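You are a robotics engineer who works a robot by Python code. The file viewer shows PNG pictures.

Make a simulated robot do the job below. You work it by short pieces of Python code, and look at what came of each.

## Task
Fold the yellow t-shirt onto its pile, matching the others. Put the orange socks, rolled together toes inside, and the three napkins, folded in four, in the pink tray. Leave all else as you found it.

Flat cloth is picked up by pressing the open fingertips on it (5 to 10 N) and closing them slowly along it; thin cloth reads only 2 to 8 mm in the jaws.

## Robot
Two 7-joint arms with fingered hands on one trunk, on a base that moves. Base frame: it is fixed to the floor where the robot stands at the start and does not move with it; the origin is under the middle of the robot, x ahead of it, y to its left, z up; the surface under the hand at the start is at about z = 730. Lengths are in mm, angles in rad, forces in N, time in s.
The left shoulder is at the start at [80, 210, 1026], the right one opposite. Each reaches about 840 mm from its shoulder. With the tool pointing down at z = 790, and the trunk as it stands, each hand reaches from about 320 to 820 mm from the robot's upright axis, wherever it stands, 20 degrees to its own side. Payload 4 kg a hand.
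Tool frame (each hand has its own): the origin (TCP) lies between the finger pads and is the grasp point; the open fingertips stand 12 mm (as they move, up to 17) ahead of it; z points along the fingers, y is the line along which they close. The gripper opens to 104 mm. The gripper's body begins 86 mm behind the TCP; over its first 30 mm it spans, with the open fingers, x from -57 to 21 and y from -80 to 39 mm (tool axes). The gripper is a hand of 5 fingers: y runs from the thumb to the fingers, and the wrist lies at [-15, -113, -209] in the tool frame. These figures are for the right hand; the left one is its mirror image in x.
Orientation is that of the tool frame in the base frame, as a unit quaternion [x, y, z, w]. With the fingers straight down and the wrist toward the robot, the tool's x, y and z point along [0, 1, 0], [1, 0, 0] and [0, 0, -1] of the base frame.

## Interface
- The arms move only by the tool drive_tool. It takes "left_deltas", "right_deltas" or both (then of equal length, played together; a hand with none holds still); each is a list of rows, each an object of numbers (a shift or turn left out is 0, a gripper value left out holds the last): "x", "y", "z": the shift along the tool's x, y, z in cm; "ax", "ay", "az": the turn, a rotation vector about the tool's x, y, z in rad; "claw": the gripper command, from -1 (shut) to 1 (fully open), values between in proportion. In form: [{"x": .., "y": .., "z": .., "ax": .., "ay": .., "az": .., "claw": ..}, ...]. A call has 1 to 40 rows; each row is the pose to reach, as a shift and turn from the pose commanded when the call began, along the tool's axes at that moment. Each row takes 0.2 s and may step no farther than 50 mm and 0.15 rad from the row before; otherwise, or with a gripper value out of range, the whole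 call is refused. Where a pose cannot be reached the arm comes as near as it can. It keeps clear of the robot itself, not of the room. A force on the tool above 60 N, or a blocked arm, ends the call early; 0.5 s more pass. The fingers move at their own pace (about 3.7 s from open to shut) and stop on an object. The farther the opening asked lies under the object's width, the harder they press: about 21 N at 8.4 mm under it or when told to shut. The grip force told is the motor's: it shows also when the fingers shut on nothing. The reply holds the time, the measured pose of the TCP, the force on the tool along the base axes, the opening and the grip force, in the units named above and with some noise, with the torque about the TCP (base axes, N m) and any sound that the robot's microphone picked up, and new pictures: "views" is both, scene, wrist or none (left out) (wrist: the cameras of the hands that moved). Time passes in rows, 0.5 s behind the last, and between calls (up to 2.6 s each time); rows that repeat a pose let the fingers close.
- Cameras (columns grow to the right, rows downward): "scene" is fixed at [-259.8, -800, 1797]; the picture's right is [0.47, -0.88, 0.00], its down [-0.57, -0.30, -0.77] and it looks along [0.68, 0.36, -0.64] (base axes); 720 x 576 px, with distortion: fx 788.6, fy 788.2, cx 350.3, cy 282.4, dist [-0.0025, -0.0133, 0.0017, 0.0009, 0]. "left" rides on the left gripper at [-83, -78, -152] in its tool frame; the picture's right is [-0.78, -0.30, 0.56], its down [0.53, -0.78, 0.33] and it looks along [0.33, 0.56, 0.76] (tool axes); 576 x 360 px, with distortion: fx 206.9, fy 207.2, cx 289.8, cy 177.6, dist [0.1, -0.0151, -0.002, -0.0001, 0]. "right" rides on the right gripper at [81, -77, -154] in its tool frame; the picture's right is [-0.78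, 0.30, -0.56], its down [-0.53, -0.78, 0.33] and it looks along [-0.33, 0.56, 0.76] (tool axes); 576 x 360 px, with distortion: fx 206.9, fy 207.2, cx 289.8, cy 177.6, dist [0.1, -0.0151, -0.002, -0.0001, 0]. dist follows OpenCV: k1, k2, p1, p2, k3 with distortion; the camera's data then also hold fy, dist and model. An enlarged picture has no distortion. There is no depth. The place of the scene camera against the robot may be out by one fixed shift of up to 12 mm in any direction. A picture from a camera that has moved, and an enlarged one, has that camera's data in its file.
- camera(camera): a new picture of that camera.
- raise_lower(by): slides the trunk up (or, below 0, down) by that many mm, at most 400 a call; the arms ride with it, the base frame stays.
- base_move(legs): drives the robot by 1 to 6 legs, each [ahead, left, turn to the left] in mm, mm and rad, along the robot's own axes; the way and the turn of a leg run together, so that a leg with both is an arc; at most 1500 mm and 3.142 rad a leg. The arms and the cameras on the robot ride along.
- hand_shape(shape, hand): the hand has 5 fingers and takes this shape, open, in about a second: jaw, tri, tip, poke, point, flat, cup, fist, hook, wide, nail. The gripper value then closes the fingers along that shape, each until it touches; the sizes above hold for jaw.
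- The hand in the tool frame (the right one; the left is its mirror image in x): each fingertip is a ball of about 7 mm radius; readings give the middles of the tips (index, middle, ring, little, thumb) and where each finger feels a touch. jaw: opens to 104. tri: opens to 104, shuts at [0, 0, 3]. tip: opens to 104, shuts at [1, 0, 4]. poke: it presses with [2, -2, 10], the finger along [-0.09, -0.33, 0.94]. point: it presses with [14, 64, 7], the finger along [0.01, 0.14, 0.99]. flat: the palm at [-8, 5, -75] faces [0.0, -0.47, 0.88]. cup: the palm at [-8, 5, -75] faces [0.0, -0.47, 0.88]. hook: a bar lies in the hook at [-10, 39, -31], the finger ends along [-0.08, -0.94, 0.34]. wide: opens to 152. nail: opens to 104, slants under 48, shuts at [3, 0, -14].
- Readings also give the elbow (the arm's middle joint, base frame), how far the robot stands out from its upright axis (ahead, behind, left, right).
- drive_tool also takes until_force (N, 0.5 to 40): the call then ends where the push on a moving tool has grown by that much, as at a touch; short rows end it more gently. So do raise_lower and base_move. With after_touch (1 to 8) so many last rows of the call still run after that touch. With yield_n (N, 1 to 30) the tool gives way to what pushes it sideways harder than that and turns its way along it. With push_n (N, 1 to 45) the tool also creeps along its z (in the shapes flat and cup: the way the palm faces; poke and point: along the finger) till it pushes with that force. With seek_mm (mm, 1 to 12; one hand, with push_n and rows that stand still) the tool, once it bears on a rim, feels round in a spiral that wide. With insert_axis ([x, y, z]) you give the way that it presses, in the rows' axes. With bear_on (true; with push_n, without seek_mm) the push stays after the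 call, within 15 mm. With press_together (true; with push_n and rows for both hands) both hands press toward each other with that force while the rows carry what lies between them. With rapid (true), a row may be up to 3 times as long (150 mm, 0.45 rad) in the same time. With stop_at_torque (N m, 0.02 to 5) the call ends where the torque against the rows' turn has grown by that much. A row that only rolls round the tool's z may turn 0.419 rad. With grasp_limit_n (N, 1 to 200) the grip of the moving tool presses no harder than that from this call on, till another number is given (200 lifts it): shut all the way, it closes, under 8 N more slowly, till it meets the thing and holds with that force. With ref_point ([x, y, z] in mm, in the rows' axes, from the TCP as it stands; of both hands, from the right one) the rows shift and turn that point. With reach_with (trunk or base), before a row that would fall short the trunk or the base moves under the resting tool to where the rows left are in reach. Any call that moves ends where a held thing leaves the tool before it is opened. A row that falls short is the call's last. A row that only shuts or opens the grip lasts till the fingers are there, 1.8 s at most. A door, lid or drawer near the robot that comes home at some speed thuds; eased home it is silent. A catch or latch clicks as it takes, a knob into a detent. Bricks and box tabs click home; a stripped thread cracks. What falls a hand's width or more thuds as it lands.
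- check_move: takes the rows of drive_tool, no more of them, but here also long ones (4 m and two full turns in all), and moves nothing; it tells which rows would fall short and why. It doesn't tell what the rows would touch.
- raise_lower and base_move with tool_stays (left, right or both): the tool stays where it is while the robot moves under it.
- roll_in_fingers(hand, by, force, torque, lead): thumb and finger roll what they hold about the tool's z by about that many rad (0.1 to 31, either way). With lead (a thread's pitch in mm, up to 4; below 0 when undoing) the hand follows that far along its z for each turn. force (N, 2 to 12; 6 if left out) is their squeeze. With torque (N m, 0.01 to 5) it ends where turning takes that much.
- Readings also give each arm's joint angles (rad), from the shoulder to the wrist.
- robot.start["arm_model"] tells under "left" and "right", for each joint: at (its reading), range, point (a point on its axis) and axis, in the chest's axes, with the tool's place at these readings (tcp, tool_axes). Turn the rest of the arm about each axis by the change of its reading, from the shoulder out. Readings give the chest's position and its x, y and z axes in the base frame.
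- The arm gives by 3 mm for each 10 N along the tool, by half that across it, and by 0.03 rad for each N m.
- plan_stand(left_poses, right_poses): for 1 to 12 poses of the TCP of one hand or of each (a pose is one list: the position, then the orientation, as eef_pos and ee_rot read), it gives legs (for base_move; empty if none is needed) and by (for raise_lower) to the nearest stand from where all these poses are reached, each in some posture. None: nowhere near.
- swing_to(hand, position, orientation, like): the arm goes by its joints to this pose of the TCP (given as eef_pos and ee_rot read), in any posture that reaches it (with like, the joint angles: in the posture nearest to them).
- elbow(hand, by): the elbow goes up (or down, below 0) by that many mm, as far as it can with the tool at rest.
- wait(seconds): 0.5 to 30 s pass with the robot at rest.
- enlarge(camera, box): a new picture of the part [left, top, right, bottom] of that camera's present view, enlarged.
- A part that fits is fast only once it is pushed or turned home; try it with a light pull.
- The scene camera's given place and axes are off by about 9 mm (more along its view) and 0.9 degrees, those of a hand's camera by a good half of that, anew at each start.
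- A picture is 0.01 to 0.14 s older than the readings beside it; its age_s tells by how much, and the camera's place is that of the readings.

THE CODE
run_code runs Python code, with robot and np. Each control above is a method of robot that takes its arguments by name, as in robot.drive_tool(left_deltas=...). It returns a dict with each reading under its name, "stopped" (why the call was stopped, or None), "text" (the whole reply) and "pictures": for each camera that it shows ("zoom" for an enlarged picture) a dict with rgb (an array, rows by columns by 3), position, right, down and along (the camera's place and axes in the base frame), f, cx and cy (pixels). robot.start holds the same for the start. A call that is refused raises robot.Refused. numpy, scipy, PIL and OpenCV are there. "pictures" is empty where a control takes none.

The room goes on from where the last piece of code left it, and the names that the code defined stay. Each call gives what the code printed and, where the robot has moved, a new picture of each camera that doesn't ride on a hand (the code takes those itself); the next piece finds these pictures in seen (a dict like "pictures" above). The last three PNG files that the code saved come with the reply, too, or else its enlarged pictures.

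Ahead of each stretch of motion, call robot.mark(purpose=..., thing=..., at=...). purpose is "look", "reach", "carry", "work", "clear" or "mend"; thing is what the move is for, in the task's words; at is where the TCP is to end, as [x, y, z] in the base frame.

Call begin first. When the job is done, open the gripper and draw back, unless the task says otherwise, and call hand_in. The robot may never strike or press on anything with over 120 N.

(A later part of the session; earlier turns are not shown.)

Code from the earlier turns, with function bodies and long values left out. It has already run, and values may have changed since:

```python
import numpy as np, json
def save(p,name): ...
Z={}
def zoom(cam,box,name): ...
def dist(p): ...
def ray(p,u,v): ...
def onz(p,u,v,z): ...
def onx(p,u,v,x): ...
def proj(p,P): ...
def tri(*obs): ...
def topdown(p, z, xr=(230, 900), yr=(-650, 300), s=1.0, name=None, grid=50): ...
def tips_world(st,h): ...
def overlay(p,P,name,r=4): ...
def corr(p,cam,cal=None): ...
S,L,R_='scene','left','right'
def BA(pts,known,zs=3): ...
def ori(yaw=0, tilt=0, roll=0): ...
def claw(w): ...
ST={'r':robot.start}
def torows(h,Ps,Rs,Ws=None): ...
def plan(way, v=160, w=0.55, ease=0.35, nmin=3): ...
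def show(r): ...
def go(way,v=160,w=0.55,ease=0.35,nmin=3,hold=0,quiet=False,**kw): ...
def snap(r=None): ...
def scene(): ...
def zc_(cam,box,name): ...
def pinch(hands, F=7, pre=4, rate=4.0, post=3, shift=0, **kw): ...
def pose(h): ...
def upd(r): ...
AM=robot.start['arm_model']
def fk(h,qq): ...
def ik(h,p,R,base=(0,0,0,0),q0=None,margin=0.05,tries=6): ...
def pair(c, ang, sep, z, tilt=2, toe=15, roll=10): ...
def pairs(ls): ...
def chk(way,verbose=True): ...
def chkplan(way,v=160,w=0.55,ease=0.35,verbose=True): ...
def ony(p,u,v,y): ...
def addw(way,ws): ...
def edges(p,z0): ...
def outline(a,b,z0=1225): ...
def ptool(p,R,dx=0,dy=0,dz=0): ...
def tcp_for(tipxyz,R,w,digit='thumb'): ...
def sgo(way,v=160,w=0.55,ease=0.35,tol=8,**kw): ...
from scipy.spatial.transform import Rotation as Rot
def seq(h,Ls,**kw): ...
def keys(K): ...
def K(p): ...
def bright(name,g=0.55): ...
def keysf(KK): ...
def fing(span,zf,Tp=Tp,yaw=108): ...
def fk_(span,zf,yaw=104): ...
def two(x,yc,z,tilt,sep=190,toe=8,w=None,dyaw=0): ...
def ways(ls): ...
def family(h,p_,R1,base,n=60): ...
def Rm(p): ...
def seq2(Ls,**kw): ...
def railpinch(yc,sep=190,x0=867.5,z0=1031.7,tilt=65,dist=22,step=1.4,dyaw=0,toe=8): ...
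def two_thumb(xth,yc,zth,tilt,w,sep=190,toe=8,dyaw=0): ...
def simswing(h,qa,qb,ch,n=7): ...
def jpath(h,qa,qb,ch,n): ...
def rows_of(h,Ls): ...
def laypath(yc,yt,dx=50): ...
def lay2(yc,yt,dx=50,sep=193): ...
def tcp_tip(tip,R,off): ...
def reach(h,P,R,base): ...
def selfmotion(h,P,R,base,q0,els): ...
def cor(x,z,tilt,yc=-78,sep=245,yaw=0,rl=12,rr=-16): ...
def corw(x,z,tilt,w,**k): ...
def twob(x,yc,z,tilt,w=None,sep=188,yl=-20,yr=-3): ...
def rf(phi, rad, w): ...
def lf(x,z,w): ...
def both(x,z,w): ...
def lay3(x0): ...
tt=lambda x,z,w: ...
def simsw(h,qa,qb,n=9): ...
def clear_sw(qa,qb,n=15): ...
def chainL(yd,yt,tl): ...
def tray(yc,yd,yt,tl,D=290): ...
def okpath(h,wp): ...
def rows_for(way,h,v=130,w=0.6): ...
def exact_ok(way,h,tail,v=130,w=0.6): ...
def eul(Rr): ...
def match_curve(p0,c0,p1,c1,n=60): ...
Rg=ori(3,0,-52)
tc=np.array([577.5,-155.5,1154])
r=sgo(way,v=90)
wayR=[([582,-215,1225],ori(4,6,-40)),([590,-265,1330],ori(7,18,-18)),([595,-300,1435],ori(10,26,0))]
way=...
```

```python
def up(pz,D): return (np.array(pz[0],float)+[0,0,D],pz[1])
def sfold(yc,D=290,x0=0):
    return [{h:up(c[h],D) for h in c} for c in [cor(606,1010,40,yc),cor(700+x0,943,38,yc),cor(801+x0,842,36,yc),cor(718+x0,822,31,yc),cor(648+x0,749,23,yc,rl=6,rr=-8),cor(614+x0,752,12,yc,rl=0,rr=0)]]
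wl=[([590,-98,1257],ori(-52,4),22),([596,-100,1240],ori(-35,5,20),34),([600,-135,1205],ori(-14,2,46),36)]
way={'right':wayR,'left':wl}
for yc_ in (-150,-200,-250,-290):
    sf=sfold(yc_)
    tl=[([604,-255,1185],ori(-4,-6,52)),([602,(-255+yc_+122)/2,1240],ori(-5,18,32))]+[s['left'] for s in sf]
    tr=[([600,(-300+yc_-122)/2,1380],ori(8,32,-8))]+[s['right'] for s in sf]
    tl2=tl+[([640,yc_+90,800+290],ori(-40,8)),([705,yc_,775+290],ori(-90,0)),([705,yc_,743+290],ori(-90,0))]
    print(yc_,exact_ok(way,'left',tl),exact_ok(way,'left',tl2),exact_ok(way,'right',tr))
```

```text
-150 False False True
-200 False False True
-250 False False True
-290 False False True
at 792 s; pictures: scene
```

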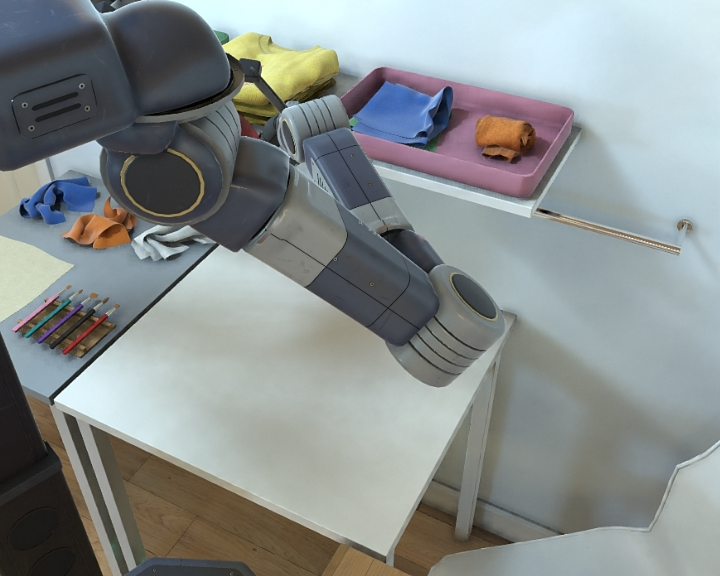

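```python
def why(way,h,tail,v=130,w=0.6):
    P,Rs=rows_for(way,h,v,w) if way else ([],[])
    rr=robot.check_move(**{h+'_deltas':torows(h,np.array(P+[np.array(t[0],float) for t in tail]),Rs+[t[1] for t in tail])})
    ok='every row is in reach' in rr['text']
    return 'ok' if ok else ('n=%d '%len(P))+' '.join(l for l in rr['text'].split('\n') if 'short' in l)[:330]
print(ST['r']['left_joint angles'],AM['left']['range'])
for yc_ in (-200,-250):
    sf=sfold(yc_)
    tl=[([604,-255,1185],ori(-4,-6,52)),([602,(-255+yc_+122)/2,1240],ori(-5,18,32))]+[s['left'] for s in sf]
    print(yc_,why(way,'left',tl))
```

```text
[-1.653, -0.955, 1.868, 2.412, 1.192, -1.497, 0.145] [[-1.8675, 1.8675], [-1.15192, 2.16421], [-2.56563, 2.56563], [0.03491, 2.56563], [-2.86234, 2.86234], [-2.00713, 2.00713], [-3.00197, 3.00197]]
-200 n=15 left hand would fall short: row 17, 18, 19 (row 17: the arm would meet the robot's body; short by 5.0 mm and 0.035 rad; another posture of the arm reaches the last pose; with reach_with the robot looks for a place from which the rows are in reach)
-250 n=15 left hand would fall short: row 18, 19 (row 18: the arm would meet the robot's body; short by 82.0 mm and 0.506 rad; another posture of the arm reaches the last pose; with reach_with the robot looks for a place from which the rows are in reach)
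at 792 s; pictures: scene
```

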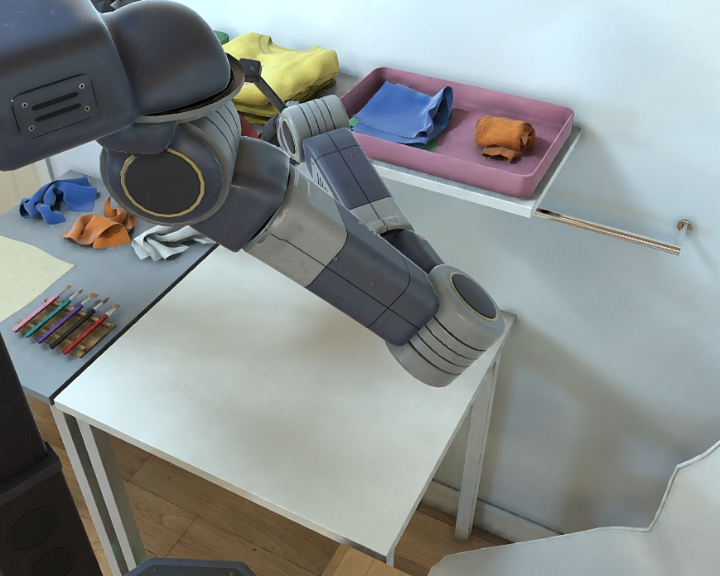

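```python
def corR(x,z,tilt,yc,psi,sep=245,rl=12,rr=-16,D=0,w=None,toe=6):
    Rz=Rot.from_euler('z',psi,degrees=True); c0=np.array([700,yc,0.]); out={}
    for h,sg,ro in (('left',1,rl),('right',-1,rr)):
        p=c0+Rz.apply([x-700,sg*sep/2,z+D]); out[h]=(p,ori(psi-sg*toe,tilt,ro))+(() if w is None else (w,))
    return out
def sfoldR(yc,psi,D=290,t0=14,dx=0):
    return [corR(606+dx,1010,t0,yc,psi,D=D),corR(700+dx,943,t0+4,yc,psi,D=D),corR(801+dx,842,24,yc,psi,D=D),corR(718+dx,822,27,yc,psi,D=D),corR(648+dx,749,23,yc,psi,rl=6,rr=-8,D=D),corR(614+dx,752,12,yc,psi,rl=0,rr=0,D=D)]
for psi in (0,-15):
  for yc_ in (-200,-250,-300):
    sf=sfoldR(yc_,psi)
    tl=[([604,-255,1185],ori(-4,-6,52)),((np.array([604,-255,1185])+sf[0]['left'][0])/2,ori(-5+psi/2,5,32))]+[s['left'] for s in sf]
    tr=[s['right'] for s in sf]
    tl2=tl+[([640,yc_+90,800+290],ori(-40+psi,8)),([715,yc_,775+290],ori(-90+psi,0)),([715,yc_,743+290],ori(-90+psi,0))]
    print(psi,yc_,why(way,'left',tl)[:110],'|',why(way,'left',tl2)[:110],'|',why(way,'right',tr)[:110])
```

```text
0 -200 n=15 left hand would fall short: row 18, 19 (row 18: the arm would meet the robot's body; short by 90.0 mm and | n=15 left hand would fall short: row 18, 19 (row 18: the arm would meet the robot's body; short by 90.0 mm and | ok
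0 -250 n=15 left hand would fall short: row 18, 19 (row 18: the arm would meet the robot's body; short by 58.0 mm and | n=15 left hand would fall short: row 18, 19 (row 18: the arm would meet the robot's body; short by 58.0 mm and | ok
0 -300 ok | ok | ok
-15 -200 ok | ok | ok
-15 -250 ok | ok | ok
-15 -300 ok | ok | ok
at 792 s; pictures: scene
```

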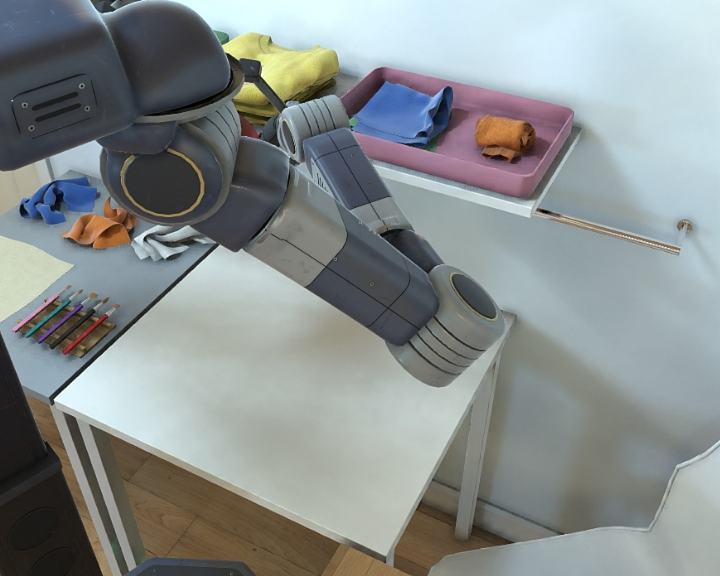

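```python
wayR=[([582,-216,1222],ori(4,6,-41)),([589,-285,1325],ori(7,17,-20)),([595,-355,1435],ori(10,24,0))]
wl=[([590,-97,1258],ori(-52,4),24),([596,-115,1242],ori(-35,5,20),34),([600,-180,1210],ori(-14,2,46),36)]
way={'right':wayR,'left':wl}
sf=sfoldR(-300,-5,dx=-8)
tl=[([604,-305,1185],ori(-4,-6,52)),((np.array([604,-305,1185])+sf[0]['left'][0])/2,ori(-8,5,32))]+[s['left'] for s in sf]
a_,b_=why(way,'left',tl),why(way,'right',[s['right'] for s in sf]); print(a_,b_)
if a_=='ok' and b_=='ok':
    robot.mark(purpose='mend',thing='red napkin',at=[595,-355,1435])
    r=sgo(way,v=130,w=0.6)
    snap()
```

```text
ok ok
t=795.8 stopped=None
 left p=[599.9, -180.2, 1209.7] F=[0.3, -0.2, -1.5] w=33.9 f=0.0 elbow=[297.0, 131.0, 1186.0]
 right p=[594.7, -355.1, 1435.0] F=[0.7, -0.5, 0.1] w=3.3 f=20.8 elbow=[314.0, -667.0, 1477.0]
at 796 s; pictures: scene, l.png, r.png
```

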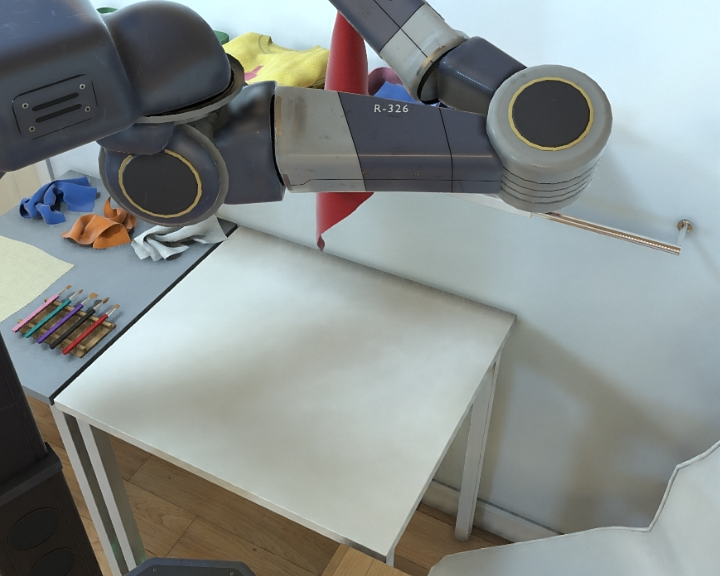

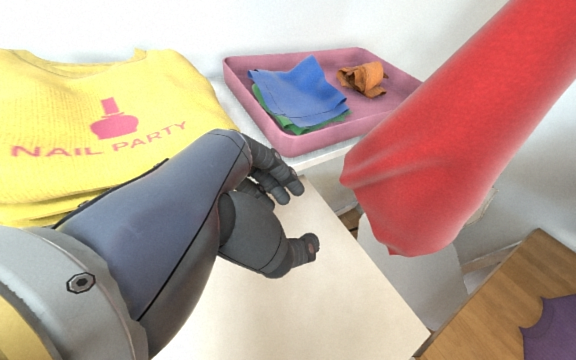

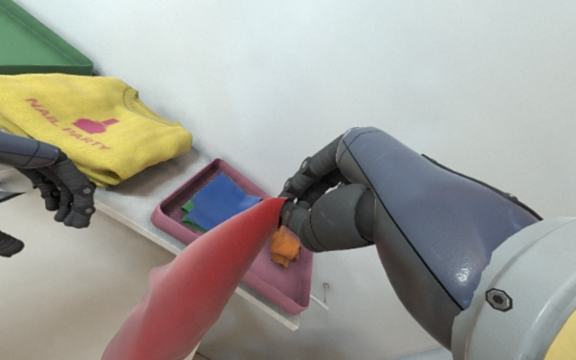

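```python
a=zc_('left',[320,110,510,270],'a.png'); b=zc_('right',[90,230,250,360],'b.png'); c=zc_(S,[290,160,410,260],'c.png')
```

```text
at 799 s; pictures: a.png, b.png, c.png
```

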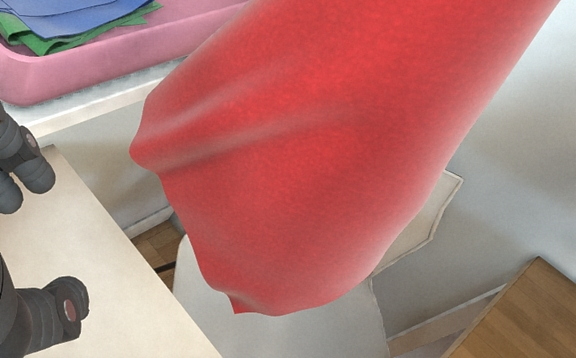

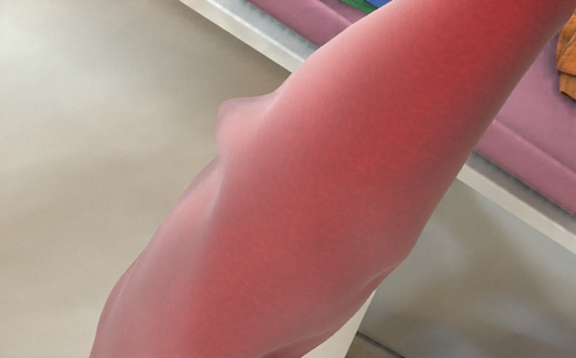

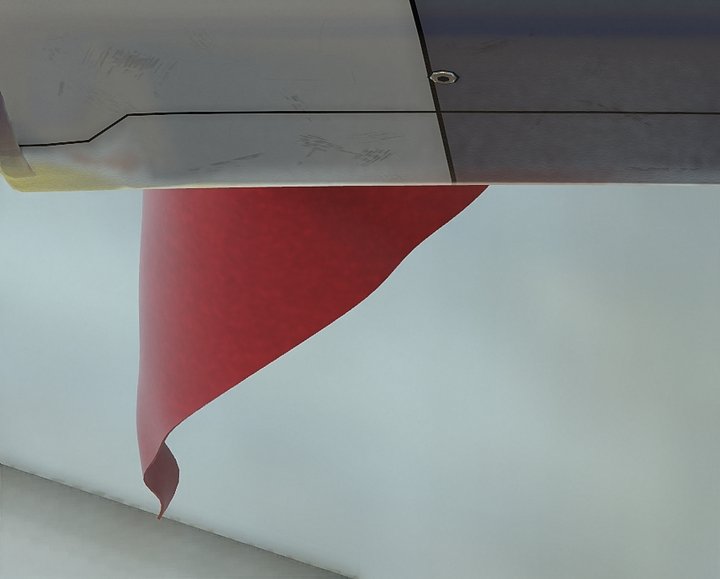

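```python
print(tri((a,130,157),(b,222,105)),tri((a,130,157),(b,217,135)),tri((a,235,312),(c,160,518)))
for yw in (40,55,70):
    w_={'right':[([595,-362,1440],ori(yw,22,0))]}
    print(yw,why(w_,'right',[]),'|',why(w_,'right',[([597,-390,1380],ori(yw/2,20,-8))]+[s['right'] for s in sf])[:120])
```

```text
(array([ 641.3, -286.4, 1157. ]), [0.2, 0.2]) (array([ 639.7, -294.4, 1145.4]), [6.8, 6.8]) (array([ 541.3, -320.1, 1092.4]), [1.6, 1.6])
40 ok | ok
55 ok | ok
70 ok | ok
at 801 s; pictures: scene
```

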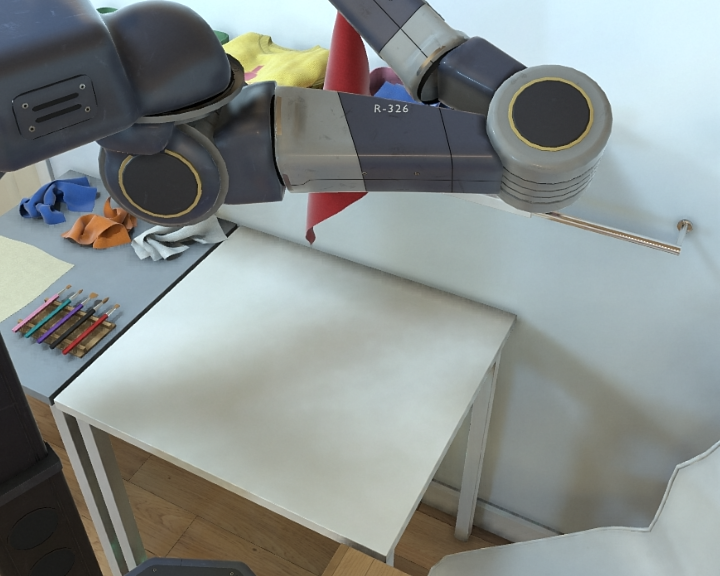

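```python
w_={'right':[([590,-358,1440],ori(72,20,0))]}
a_,b_=why(w_,'right',[],v=100,w=0.45),why(w_,'right',[([597,-390,1380],ori(36,20,-8))]+[s['right'] for s in sf],v=100,w=0.45); print(a_,b_)
if a_=='ok' and b_=='ok':
    robot.mark(purpose='mend',thing='red napkin',at=[590,-358,1440])
    r=sgo(w_,v=100,w=0.45,ease=0.6); print(r['right_joint angles'])
    snap(); a=zc_('left',[300,60,520,280],'a.png')
```

```text
ok ok
t=804.4 stopped=None
 left p=[599.8, -180.2, 1209.8] F=[0.3, -0.3, -1.6] w=33.9 f=0.0 elbow=[296.0, 131.0, 1186.0]
 right p=[589.8, -357.7, 1439.7] F=[-2.8, 1.7, 1.3] w=2.9 f=20.6 elbow=[351.0, -643.0, 1399.0]
[0.628, 1.428, -0.845, 1.546, 2.03, -1.494, -0.595]
at 805 s; pictures: scene, l.png, r.png, a.png
```

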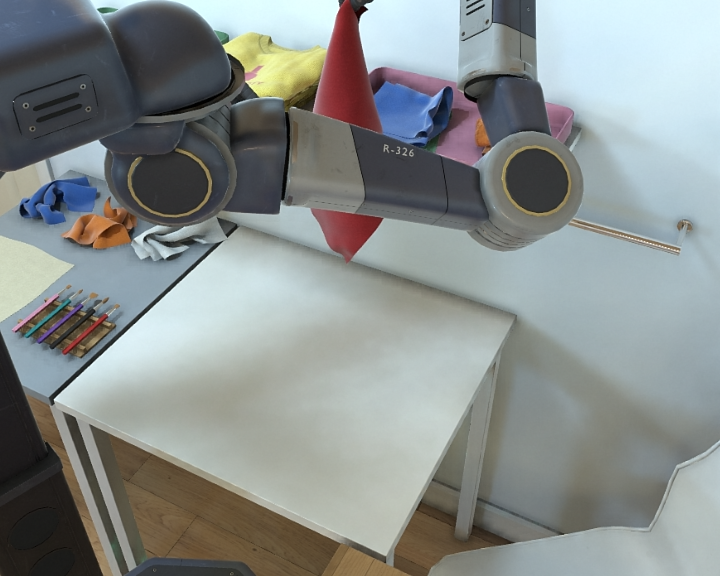

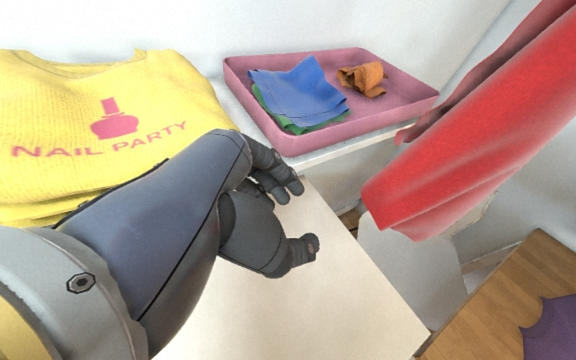

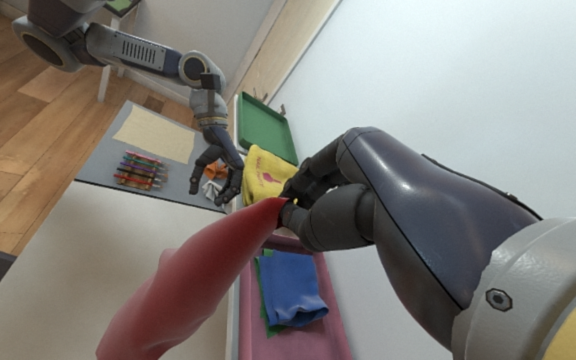

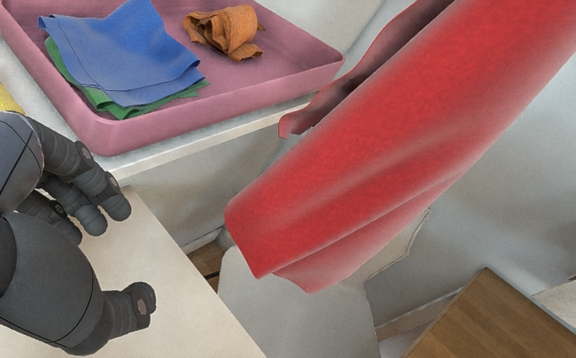

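```python
a=zc_('left',[340,150,450,250],'a.png'); b=zc_('right',[90,220,230,360],'b.png'); bright('b.png',1.4); c=zc_(S,[280,0,420,270],'c.png')
```

```text
at 805 s; pictures: a.png, b.png, c.png
```

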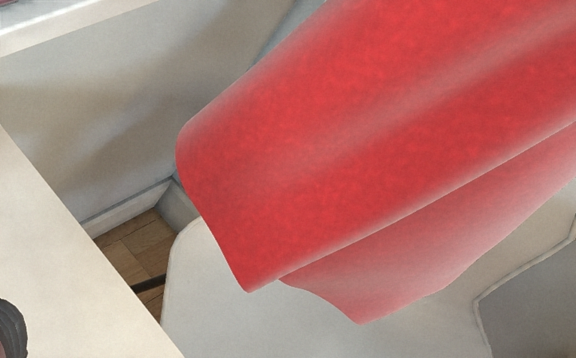

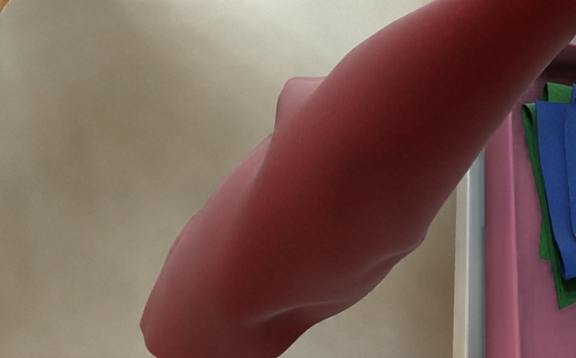

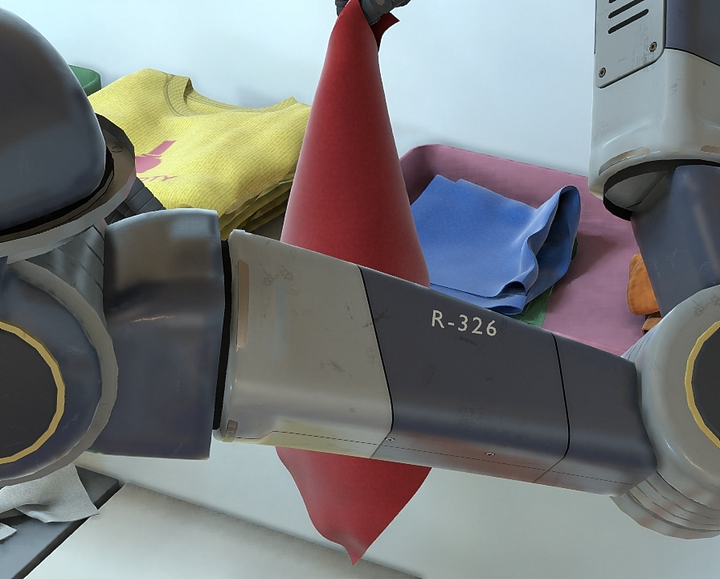

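```python
for yw,tl_ in ((105,14),(120,10),(135,8),(150,5)):
    w_={'right':[([585,-358,1440],ori(yw,tl_,0))]}
    print(yw,why(w_,'right',[],v=100,w=0.45),'|',why(w_,'right',[([590,-370,1420],ori(70,20,-4)),([597,-390,1380],ori(36,20,-8))]+[s['right'] for s in sf],v=100,w=0.45)[:160])
print([l for l in ST['r']['text'].split('\n') if 'allow' in l])
```

```text
105 ok | ok
120 ok | ok
135 n=15 right hand would fall short: row 14, 15 (row 14: the arm would meet the robot's body; short by 0.0 mm and 0.052 rad; no clear posture reaches the last pose from here; it does with the base 100.0 mm ahead and 0.0 to the left; it does with the tool turned by [-0.192, -0.192, 0.0] rad about the base axes; with reach_with the robot  | n=15 right hand would fall short: row 14, 15 (row 14: the arm would meet the robot's body; short by 0.0 mm and 0.052 rad; another posture of the arm reaches the
150 n=18 right hand would fall short: row 15, 16, 17, 18 (row 15: the arm would meet the robot's body; short by 1.0 mm and 0.14 rad; no clear posture reaches the last pose from here; it does with the base 100.0 mm ahead and 0.0 to the left; it does with the tool turned by [0.07, -0.244, -0.017] rad about the base axes; with reach_with th | n=18 right hand would fall short: row 15, 16, 17, 18, 19 (row 15: the arm would meet the robot's body; short by 1.0 mm and 0.14 rad; another posture of the arm 
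["right joints allow a turn about the tool's z of: [1.047, -1.396]"]
at 805 s; pictures: scene
```

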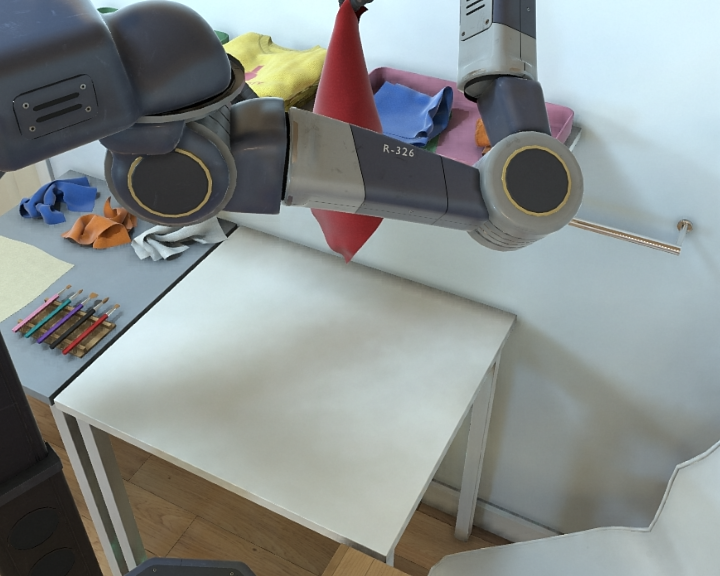

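```python
LA0=Z['left']
w_={'right':[([585,-358,1440],ori(120,10,0))]}
robot.mark(purpose='mend',thing='red napkin',at=[585,-358,1440])
r=sgo(w_,v=100,w=0.45,ease=0.6); print(r['right_joint angles'])
snap(); a=zc_('left',[320,80,520,280],'a.png')
```

```text
t=807.7 stopped=None
 left p=[599.8, -179.9, 1209.9] F=[1.0, -0.5, -0.6] w=33.9 f=0.1 elbow=[296.0, 132.0, 1187.9]
 right p=[584.6, -358.0, 1439.9] F=[-0.1, 1.3, 0.3] w=1.1 f=21.0 elbow=[423.0, -588.0, 1490.0]
[0.311, 1.717, -1.108, 1.009, 2.354, -2.0, -1.326]
at 808 s; pictures: scene, l.png, r.png, a.png
```

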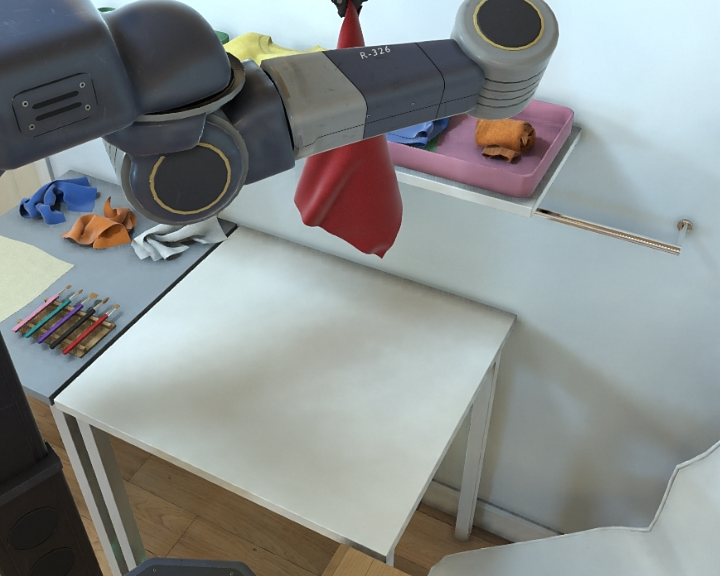

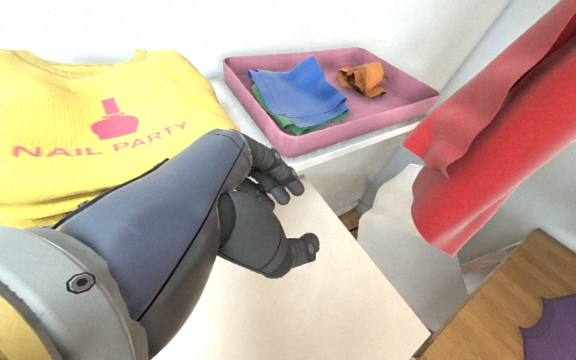

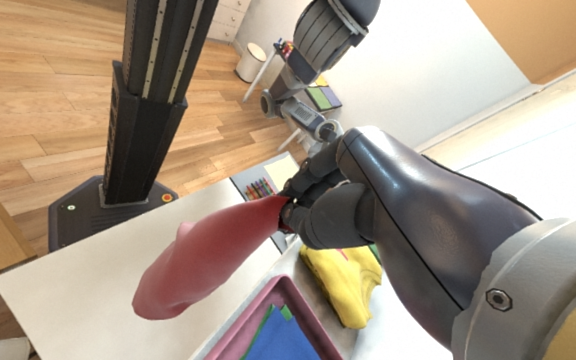

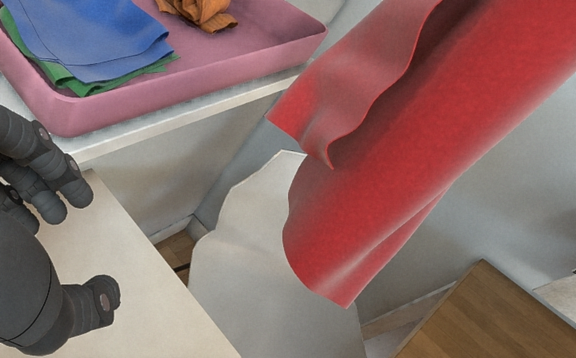

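```python
print(ST['r']['right_fingertips'])
b=zc_('right',[245,165,335,250],'b.png'); bright('b.png',2.0); c=zc_(S,[315,0,385,56],'c.png'); bright('c.png',1.4); a=zc_('left',[385,0,576,200],'a.png')
```

```text
[[5.8, 10.2, 3.3], [-10.4, 4.9, 3.1], [-27.5, 1.7, 0.0], [-42.8, 4.6, -11.8], [1.0, 3.3, -0.5]]
at 811 s; pictures: b.png, c.png, a.png
```

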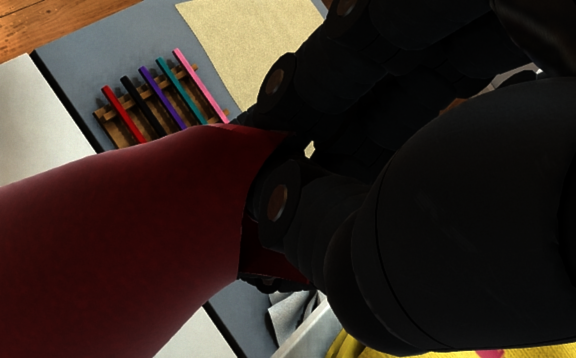

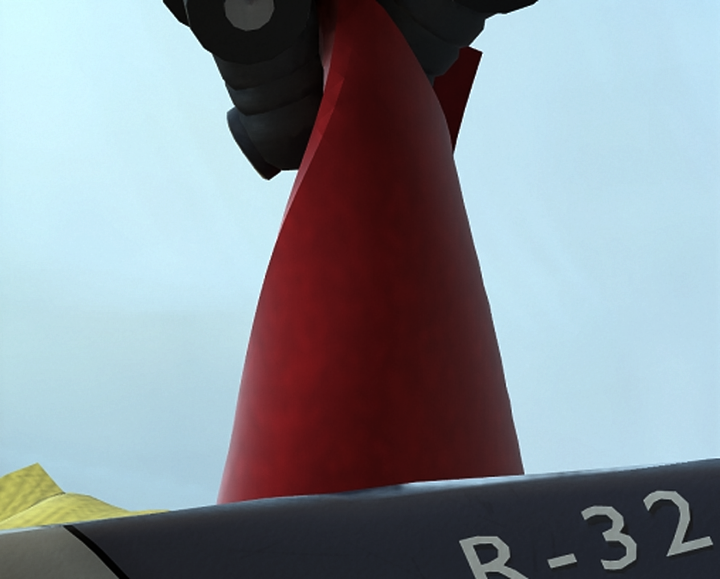

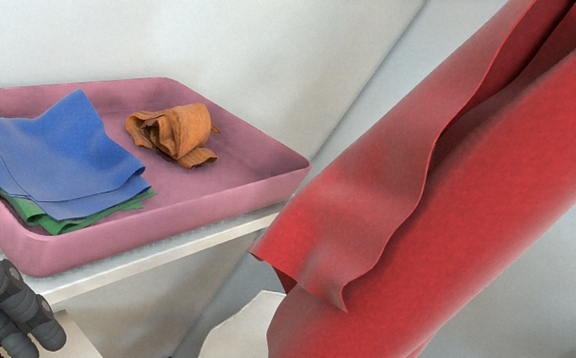

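```python
for yw,tl_,ro in ((60,15,45),(45,15,50),(30,15,50),(60,10,70),(45,10,70),(30,10,70),(15,15,55)):
    w_={'right':[([590,-365,1440],ori((yw+120)/2,12,ro*0.4)),([595,-375,1440],ori(yw,tl_,ro))]}
    print(yw,tl_,ro,why(w_,'right',[],v=100,w=0.5)[:130],'|',why(w_,'right',[([597,-400,1380],ori(yw/2,20,ro/2))]+[s['right'] for s in sf],v=100,w=0.5)[:130])
```

```text
60 15 45 ok | ok
45 15 50 ok | ok
30 15 50 ok | ok
60 10 70 ok | ok
45 10 70 ok | ok
30 10 70 ok | ok
15 15 55 ok | ok
at 814 s; pictures: scene
```

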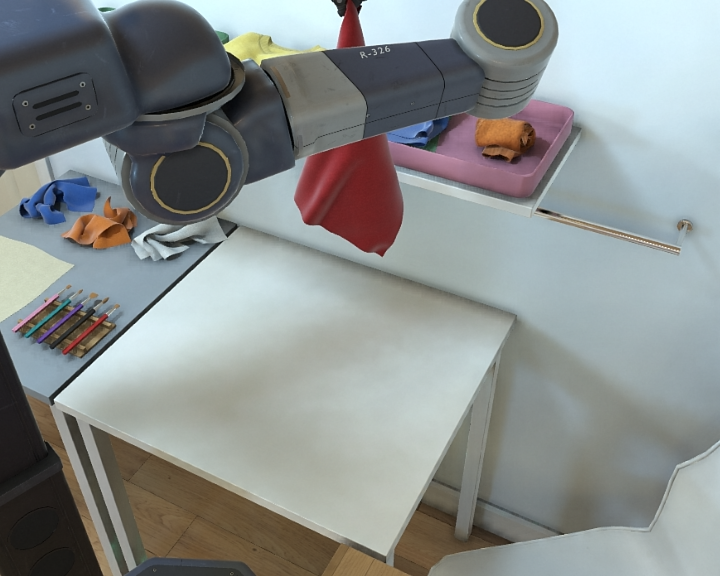

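```python
w_={'right':[([590,-365,1440],ori(78,12,28)),([595,-372,1440],ori(35,12,66))]}
print(why(w_,'right',[],v=100,w=0.5))
robot.mark(purpose='mend',thing='red napkin',at=[595,-372,1440])
r=sgo(w_,v=100,w=0.5,ease=0.6); print(r['right_joint angles'])
snap(); a=zc_('left',[320,60,540,280],'a.png')
```

```text
ok
t=818.9 stopped=None
 left p=[599.8, -179.8, 1209.8] F=[0.7, -0.4, 0.8] w=33.9 f=0.1 elbow=[296.0, 130.0, 1187.0]
 right p=[595.4, -371.9, 1440.5] F=[-0.8, -1.9, -0.4] w=1.1 f=21.3 elbow=[402.0, -594.0, 1542.0]
[0.367, 1.876, -1.391, 2.292, 0.564, -1.792, 0.539]
at 819 s; pictures: scene, l.png, r.png, a.png
```

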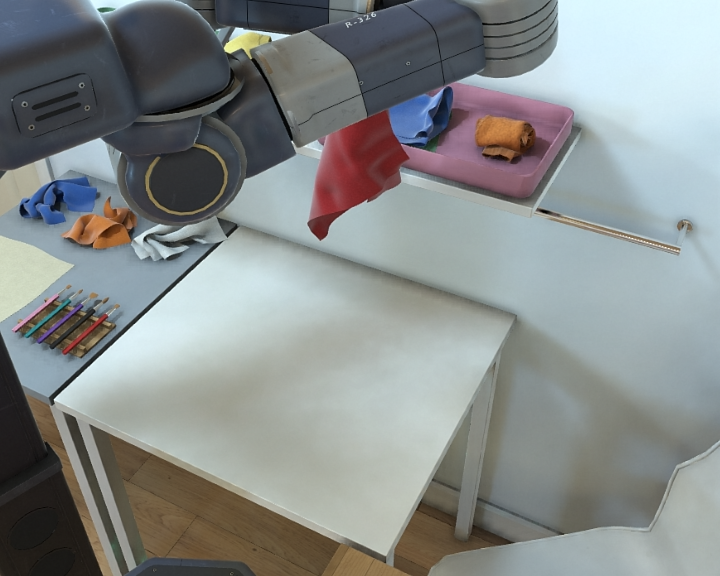

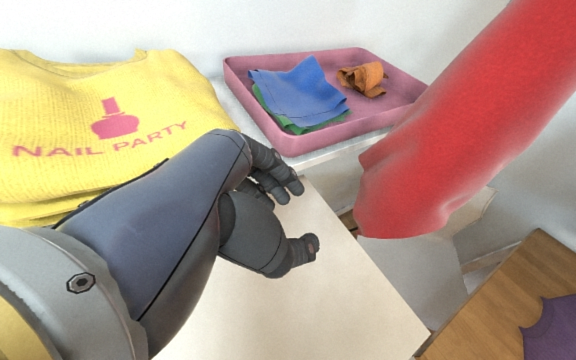

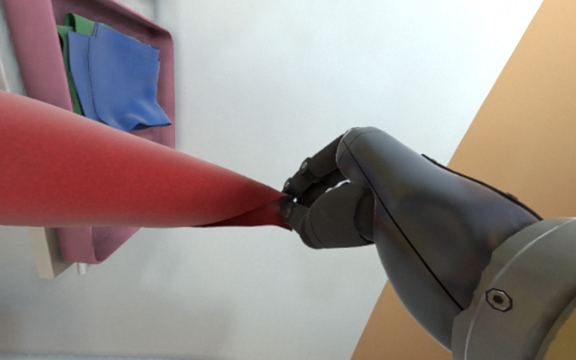

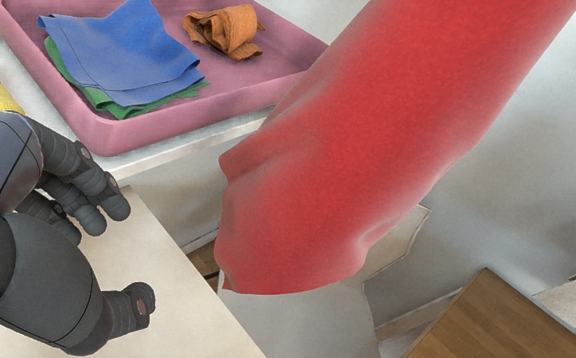

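```python
c=zc_(S,[285,95,435,245],'c.png'); bright('c.png',1.3); b=zc_('right',[130,130,330,260],'b.png'); bright('b.png',1.4); a=zc_('left',[335,90,545,260],'a.png')
```

```text
at 821 s; pictures: c.png, b.png, a.png
```

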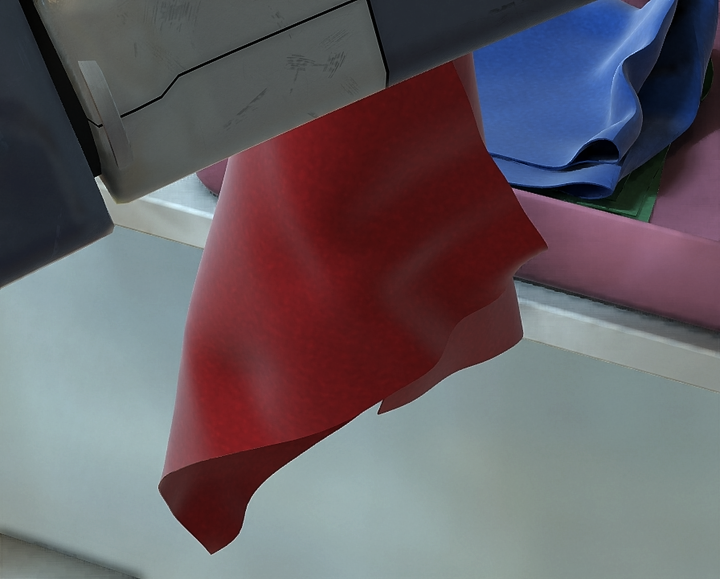

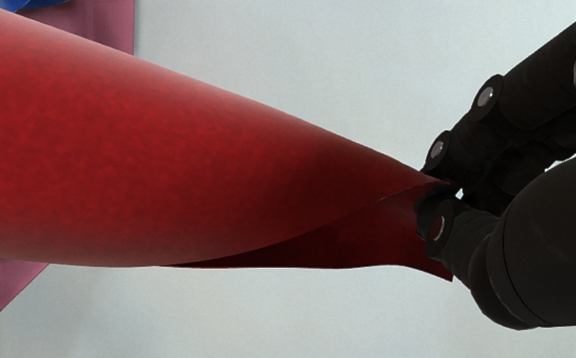

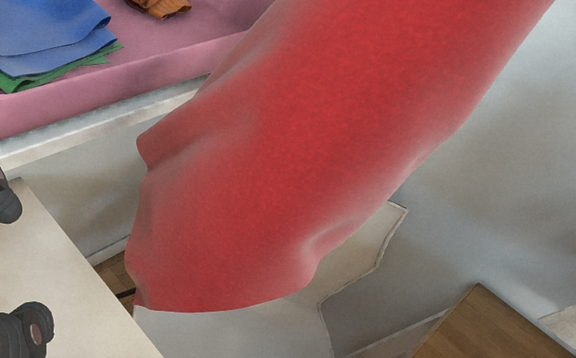

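```python
Pr=pose('right')[0]
o_,d_=ray(c,547,248); d_=d_/np.linalg.norm(d_)
for t in range(1060,1200,15):
    X=o_+d_*t; print(t,X.round(),round(float(np.linalg.norm(X-Pr))),proj(a,X)[0].round())
print(tri((c,212,553),(a,140,305)))
for yw,tl_,ro in ((100,12,66),(115,12,60),(130,10,60),(120,10,45),(140,5,66)):
    w_={'right':[([590,-372,1440],ori(yw,tl_,ro))]}
    print(yw,tl_,ro,why(w_,'right',[],v=100,w=0.5)[:130],'|',why(w_,'right',[([597,-400,1380],ori(yw/2,20,ro/2))]+[s['right'] for s in sf],v=100,w=0.5)[:130])
```

```text
1060 [ 599. -433. 1243.] 207 [366.  70.]
1075 [ 611. -428. 1235.] 214 [334.  71.]
1090 [ 623. -423. 1227.] 221 [305.  72.]
1105 [ 635. -418. 1220.] 229 [278.  73.]
1120 [ 646. -413. 1212.] 238 [252.  74.]
1135 [ 658. -408. 1204.] 247 [228.  75.]
1150 [ 670. -403. 1197.] 257 [205.  76.]
1165 [ 682. -398. 1189.] 267 [184.  76.]
1180 [ 694. -393. 1181.] 278 [163.  77.]
1195 [ 706. -388. 1173.] 289 [144.  77.]
(array([ 577.3, -309. , 1084.3]), [0.7, 0.7])
100 12 66 ok | ok
115 12 60 ok | ok
130 10 60 ok | ok
120 10 45 ok | ok
140 5 66 ok | ok
at 821 s; pictures: scene
```

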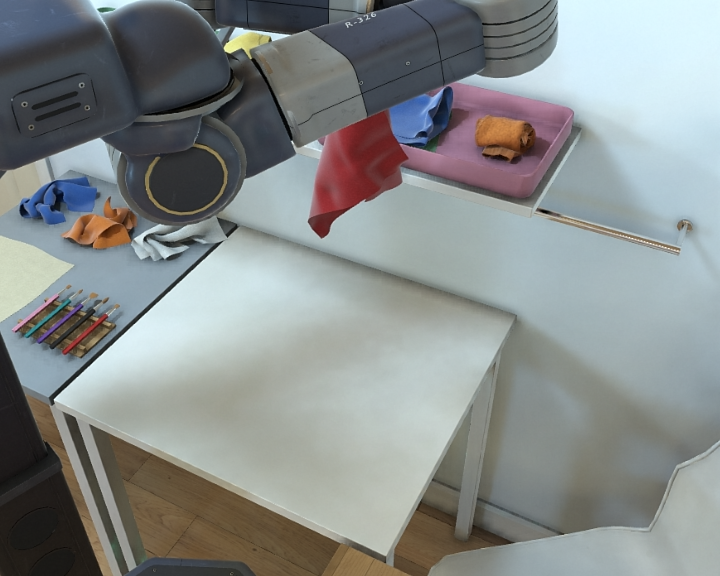

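```python
w_={'right':[([568,-372,1440],ori(120,12,64))]}
a_,b_=why(w_,'right',[],v=100,w=0.45),why(w_,'right',[([590,-400,1380],ori(60,20,30))]+[s['right'] for s in sf],v=100,w=0.45); print(a_,b_)
if a_=='ok':
    robot.mark(purpose='mend',thing='red napkin',at=[568,-372,1440])
    r=sgo(w_,v=100,w=0.45,ease=0.7); print(r['right_joint angles'])
    snap(); a=zc_('left',[320,60,540,280],'a.png')
```

```text
ok ok
t=825.8 stopped=None
 left p=[599.6, -180.4, 1209.8] F=[1.1, 0.6, 0.0] w=33.9 f=0.0 elbow=[296.0, 130.0, 1186.0]
 right p=[568.3, -372.6, 1439.5] F=[-3.1, -1.5, 1.7] w=1.1 f=20.6 elbow=[265.0, -650.0, 1319.0]
[0.915, 1.141, -0.89, 1.806, 2.236, -1.326, -1.845]
at 826 s; pictures: scene, l.png, r.png, a.png
```

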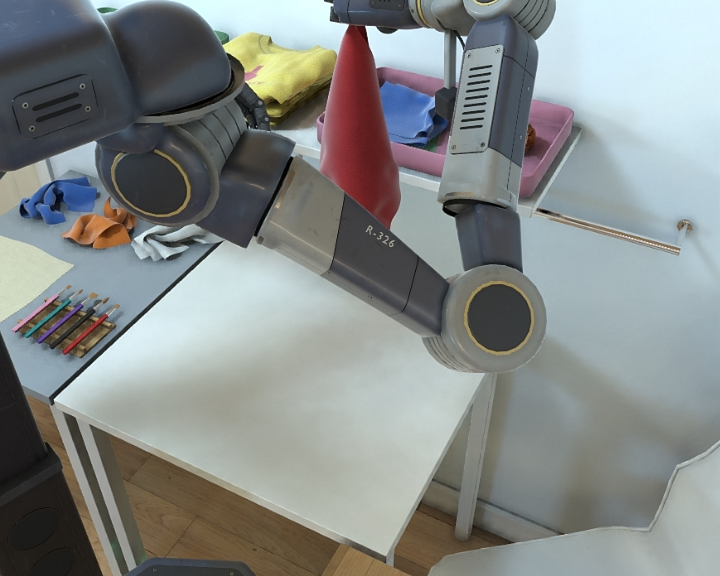

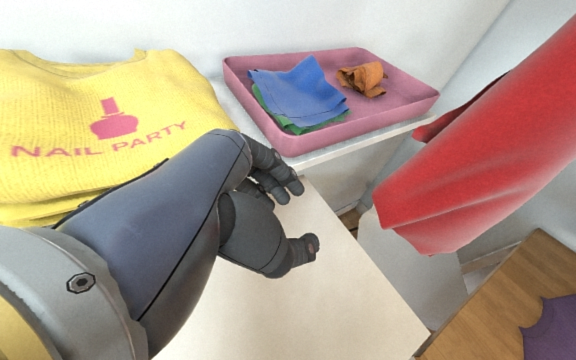

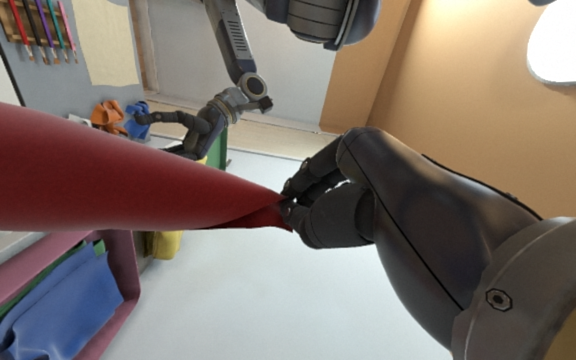

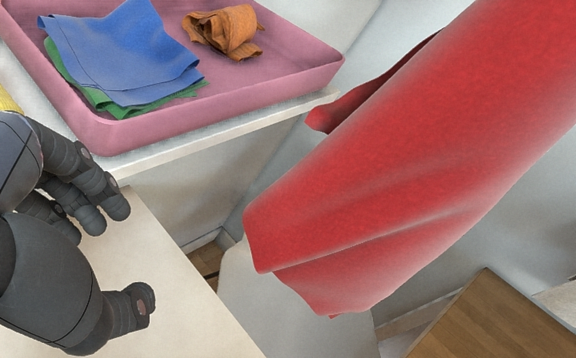

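```python
a=zc_('left',[395,70,505,160],'a.png'); bright('a.png',1.4); LA1=a; LW1=Z['left']
Pr=pose('right')[0]
o_,d_=ray(LW1,411.5,135); d_=d_/np.linalg.norm(d_)
for t in range(240,380,15):
    X=o_+d_*t; print(t,X.round(),round(float(np.linalg.norm(X-Pr))),proj(seen[S],X)[0].round())
c=zc_(S,[290,70,430,210],'c.png'); bright('c.png',1.3)
```

```text
240 [ 605. -307. 1255.] 199 [327. 124.]
255 [ 609. -320. 1248.] 203 [336. 129.]
270 [ 614. -332. 1241.] 208 [346. 134.]
285 [ 618. -345. 1234.] 213 [355. 139.]
300 [ 622. -358. 1227.] 220 [364. 144.]
315 [ 627. -370. 1220.] 227 [373. 149.]
330 [ 631. -383. 1213.] 235 [383. 154.]
345 [ 635. -395. 1207.] 243 [392. 159.]
360 [ 640. -408. 1200.] 253 [401. 164.]
375 [ 644. -421. 1193.] 263 [410. 169.]
at 826 s; pictures: a.png, c.png
```

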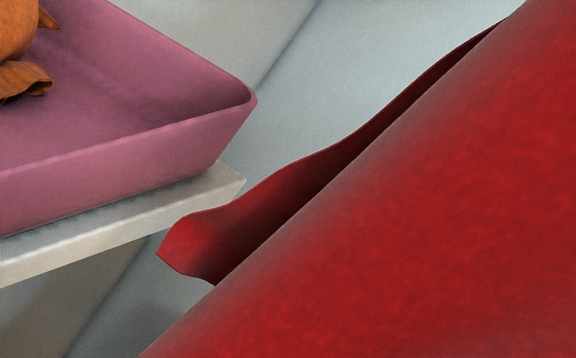

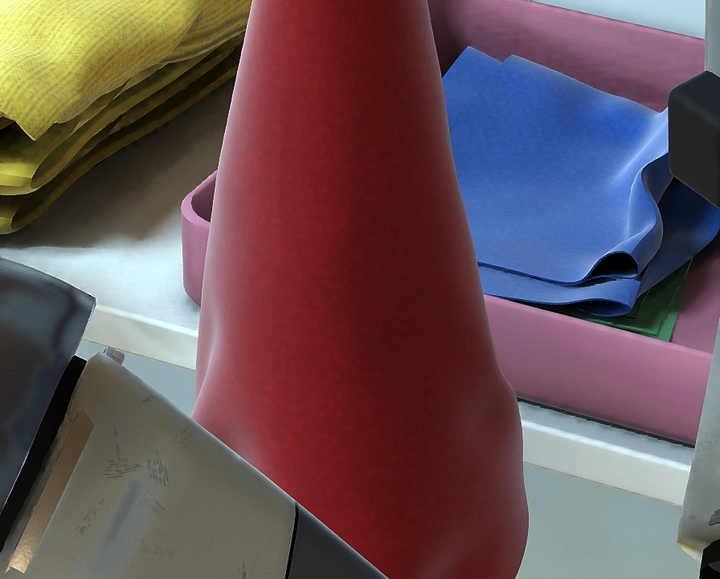

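```python
def ondist(p,u,v,C,d):
    o_,d_=ray(p,u,v); d_=d_/np.linalg.norm(d_); b_=d_@(o_-C); disc=b_*b_-((o_-C)@(o_-C)-d*d); return o_+d_*(-b_+np.sqrt(disc))
for nm,uv,C in (('s1',(395,137),[590,-358,1440]),('s1b',(409,143),[590,-358,1440]),('s2',(447,178),[585,-358,1440]),('s2b',(403,145),[585,-358,1440]),('s3',(411.5,135),Pr)):
    for d in (236,245,254):
        X=ondist(LW1,*uv,np.array(C,float),d); print(nm,d,X.round(),(X-C).round(),np.degrees(np.arctan2(*(X-C)[[1,0]])).round())
for yw,tl_,ro in ((140,12,50),(150,10,60),(135,10,40),(120,12,30),(160,10,64)):
    w_={'right':[([560,-372,1455],ori(yw,tl_,ro))]}
    print(yw,tl_,ro,why(w_,'right',[],v=100,w=0.5)[:130])
```

```text
s1 236 [ 640. -364. 1209.] [  50.   -6. -231.] -6.0
s1 245 [ 645. -376. 1202.] [  55.  -18. -238.] -18.0
s1 254 [ 650. -388. 1195.] [  60.  -30. -245.] -27.0
s1b 236 [ 625. -375. 1207.] [  35.  -17. -233.] -27.0
s1b 245 [ 629. -388. 1200.] [  39.  -30. -240.] -38.0
s1b 254 [ 633. -400. 1193.] [  43.  -42. -247.] -44.0
s2 236 [ 565. -367. 1205.] [ -20.   -9. -235.] -155.0
s2 245 [ 566. -381. 1197.] [ -19.  -23. -243.] -130.0
s2 254 [ 567. -393. 1189.] [ -18.  -35. -251.] -116.0
s2b 236 [ 625. -363. 1208.] [  40.   -5. -232.] -8.0
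s2b 245 [ 629. -376. 1200.] [  44.  -18. -240.] -22.0
s2b 254 [ 634. -388. 1192.] [  49.  -30. -248.] -32.0
s3 236 [ 632. -385. 1212.] [  63.  -12. -227.] -11.0
s3 245 [ 636. -398. 1205.] [  68.  -25. -234.] -20.0
s3 254 [ 640. -410. 1199.] [  72.  -37. -241.] -27.0
140 12 50 ok
150 10 60 ok
135 10 40 ok
120 12 30 ok
160 10 64 ok
at 826 s; pictures: scene
```

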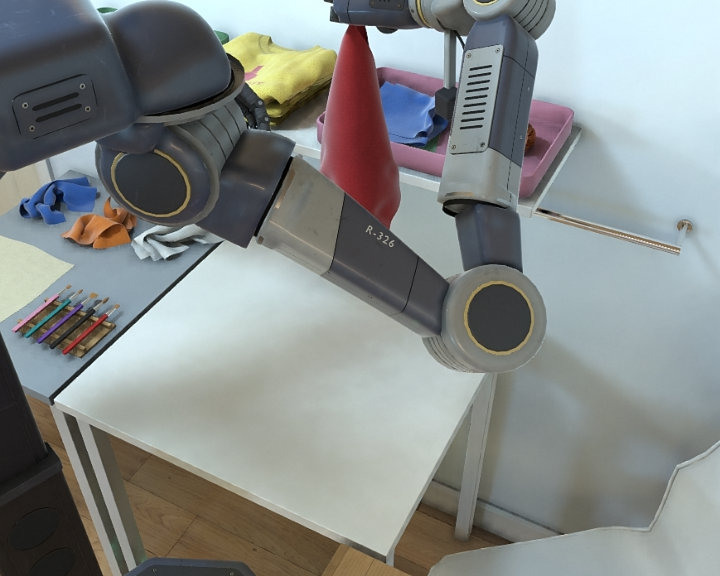

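```python
w_={'right':[([560,-368,1462],ori(155,10,62))]}
a_,b_=why(w_,'right',[],v=100,w=0.4),why(w_,'right',[([575,-385,1420],ori(105,15,50)),([590,-400,1380],ori(60,20,30))]+[s['right'] for s in sf],v=100,w=0.4); print(a_,b_)
if a_=='ok' and b_=='ok':
    robot.mark(purpose='mend',thing='red napkin',at=[560,-368,1462])
    r=sgo(w_,v=100,w=0.4,ease=0.6); print(r['right_joint angles'])
    snap(); a=zc_('left',[360,40,540,220],'a.png')
```

```text
ok ok
t=828.6 stopped=None
 left p=[599.9, -180.2, 1209.8] F=[0.5, 0.3, -0.4] w=33.9 f=0.0 elbow=[296.0, 130.0, 1186.0]
 right p=[559.6, -367.7, 1462.1] F=[-1.1, 1.8, 1.3] w=1.1 f=20.9 elbow=[361.0, -631.0, 1377.0]
[0.579, 1.354, -0.85, 1.29, 2.534, -1.871, -2.149]
at 829 s; pictures: scene, l.png, r.png, a.png
```

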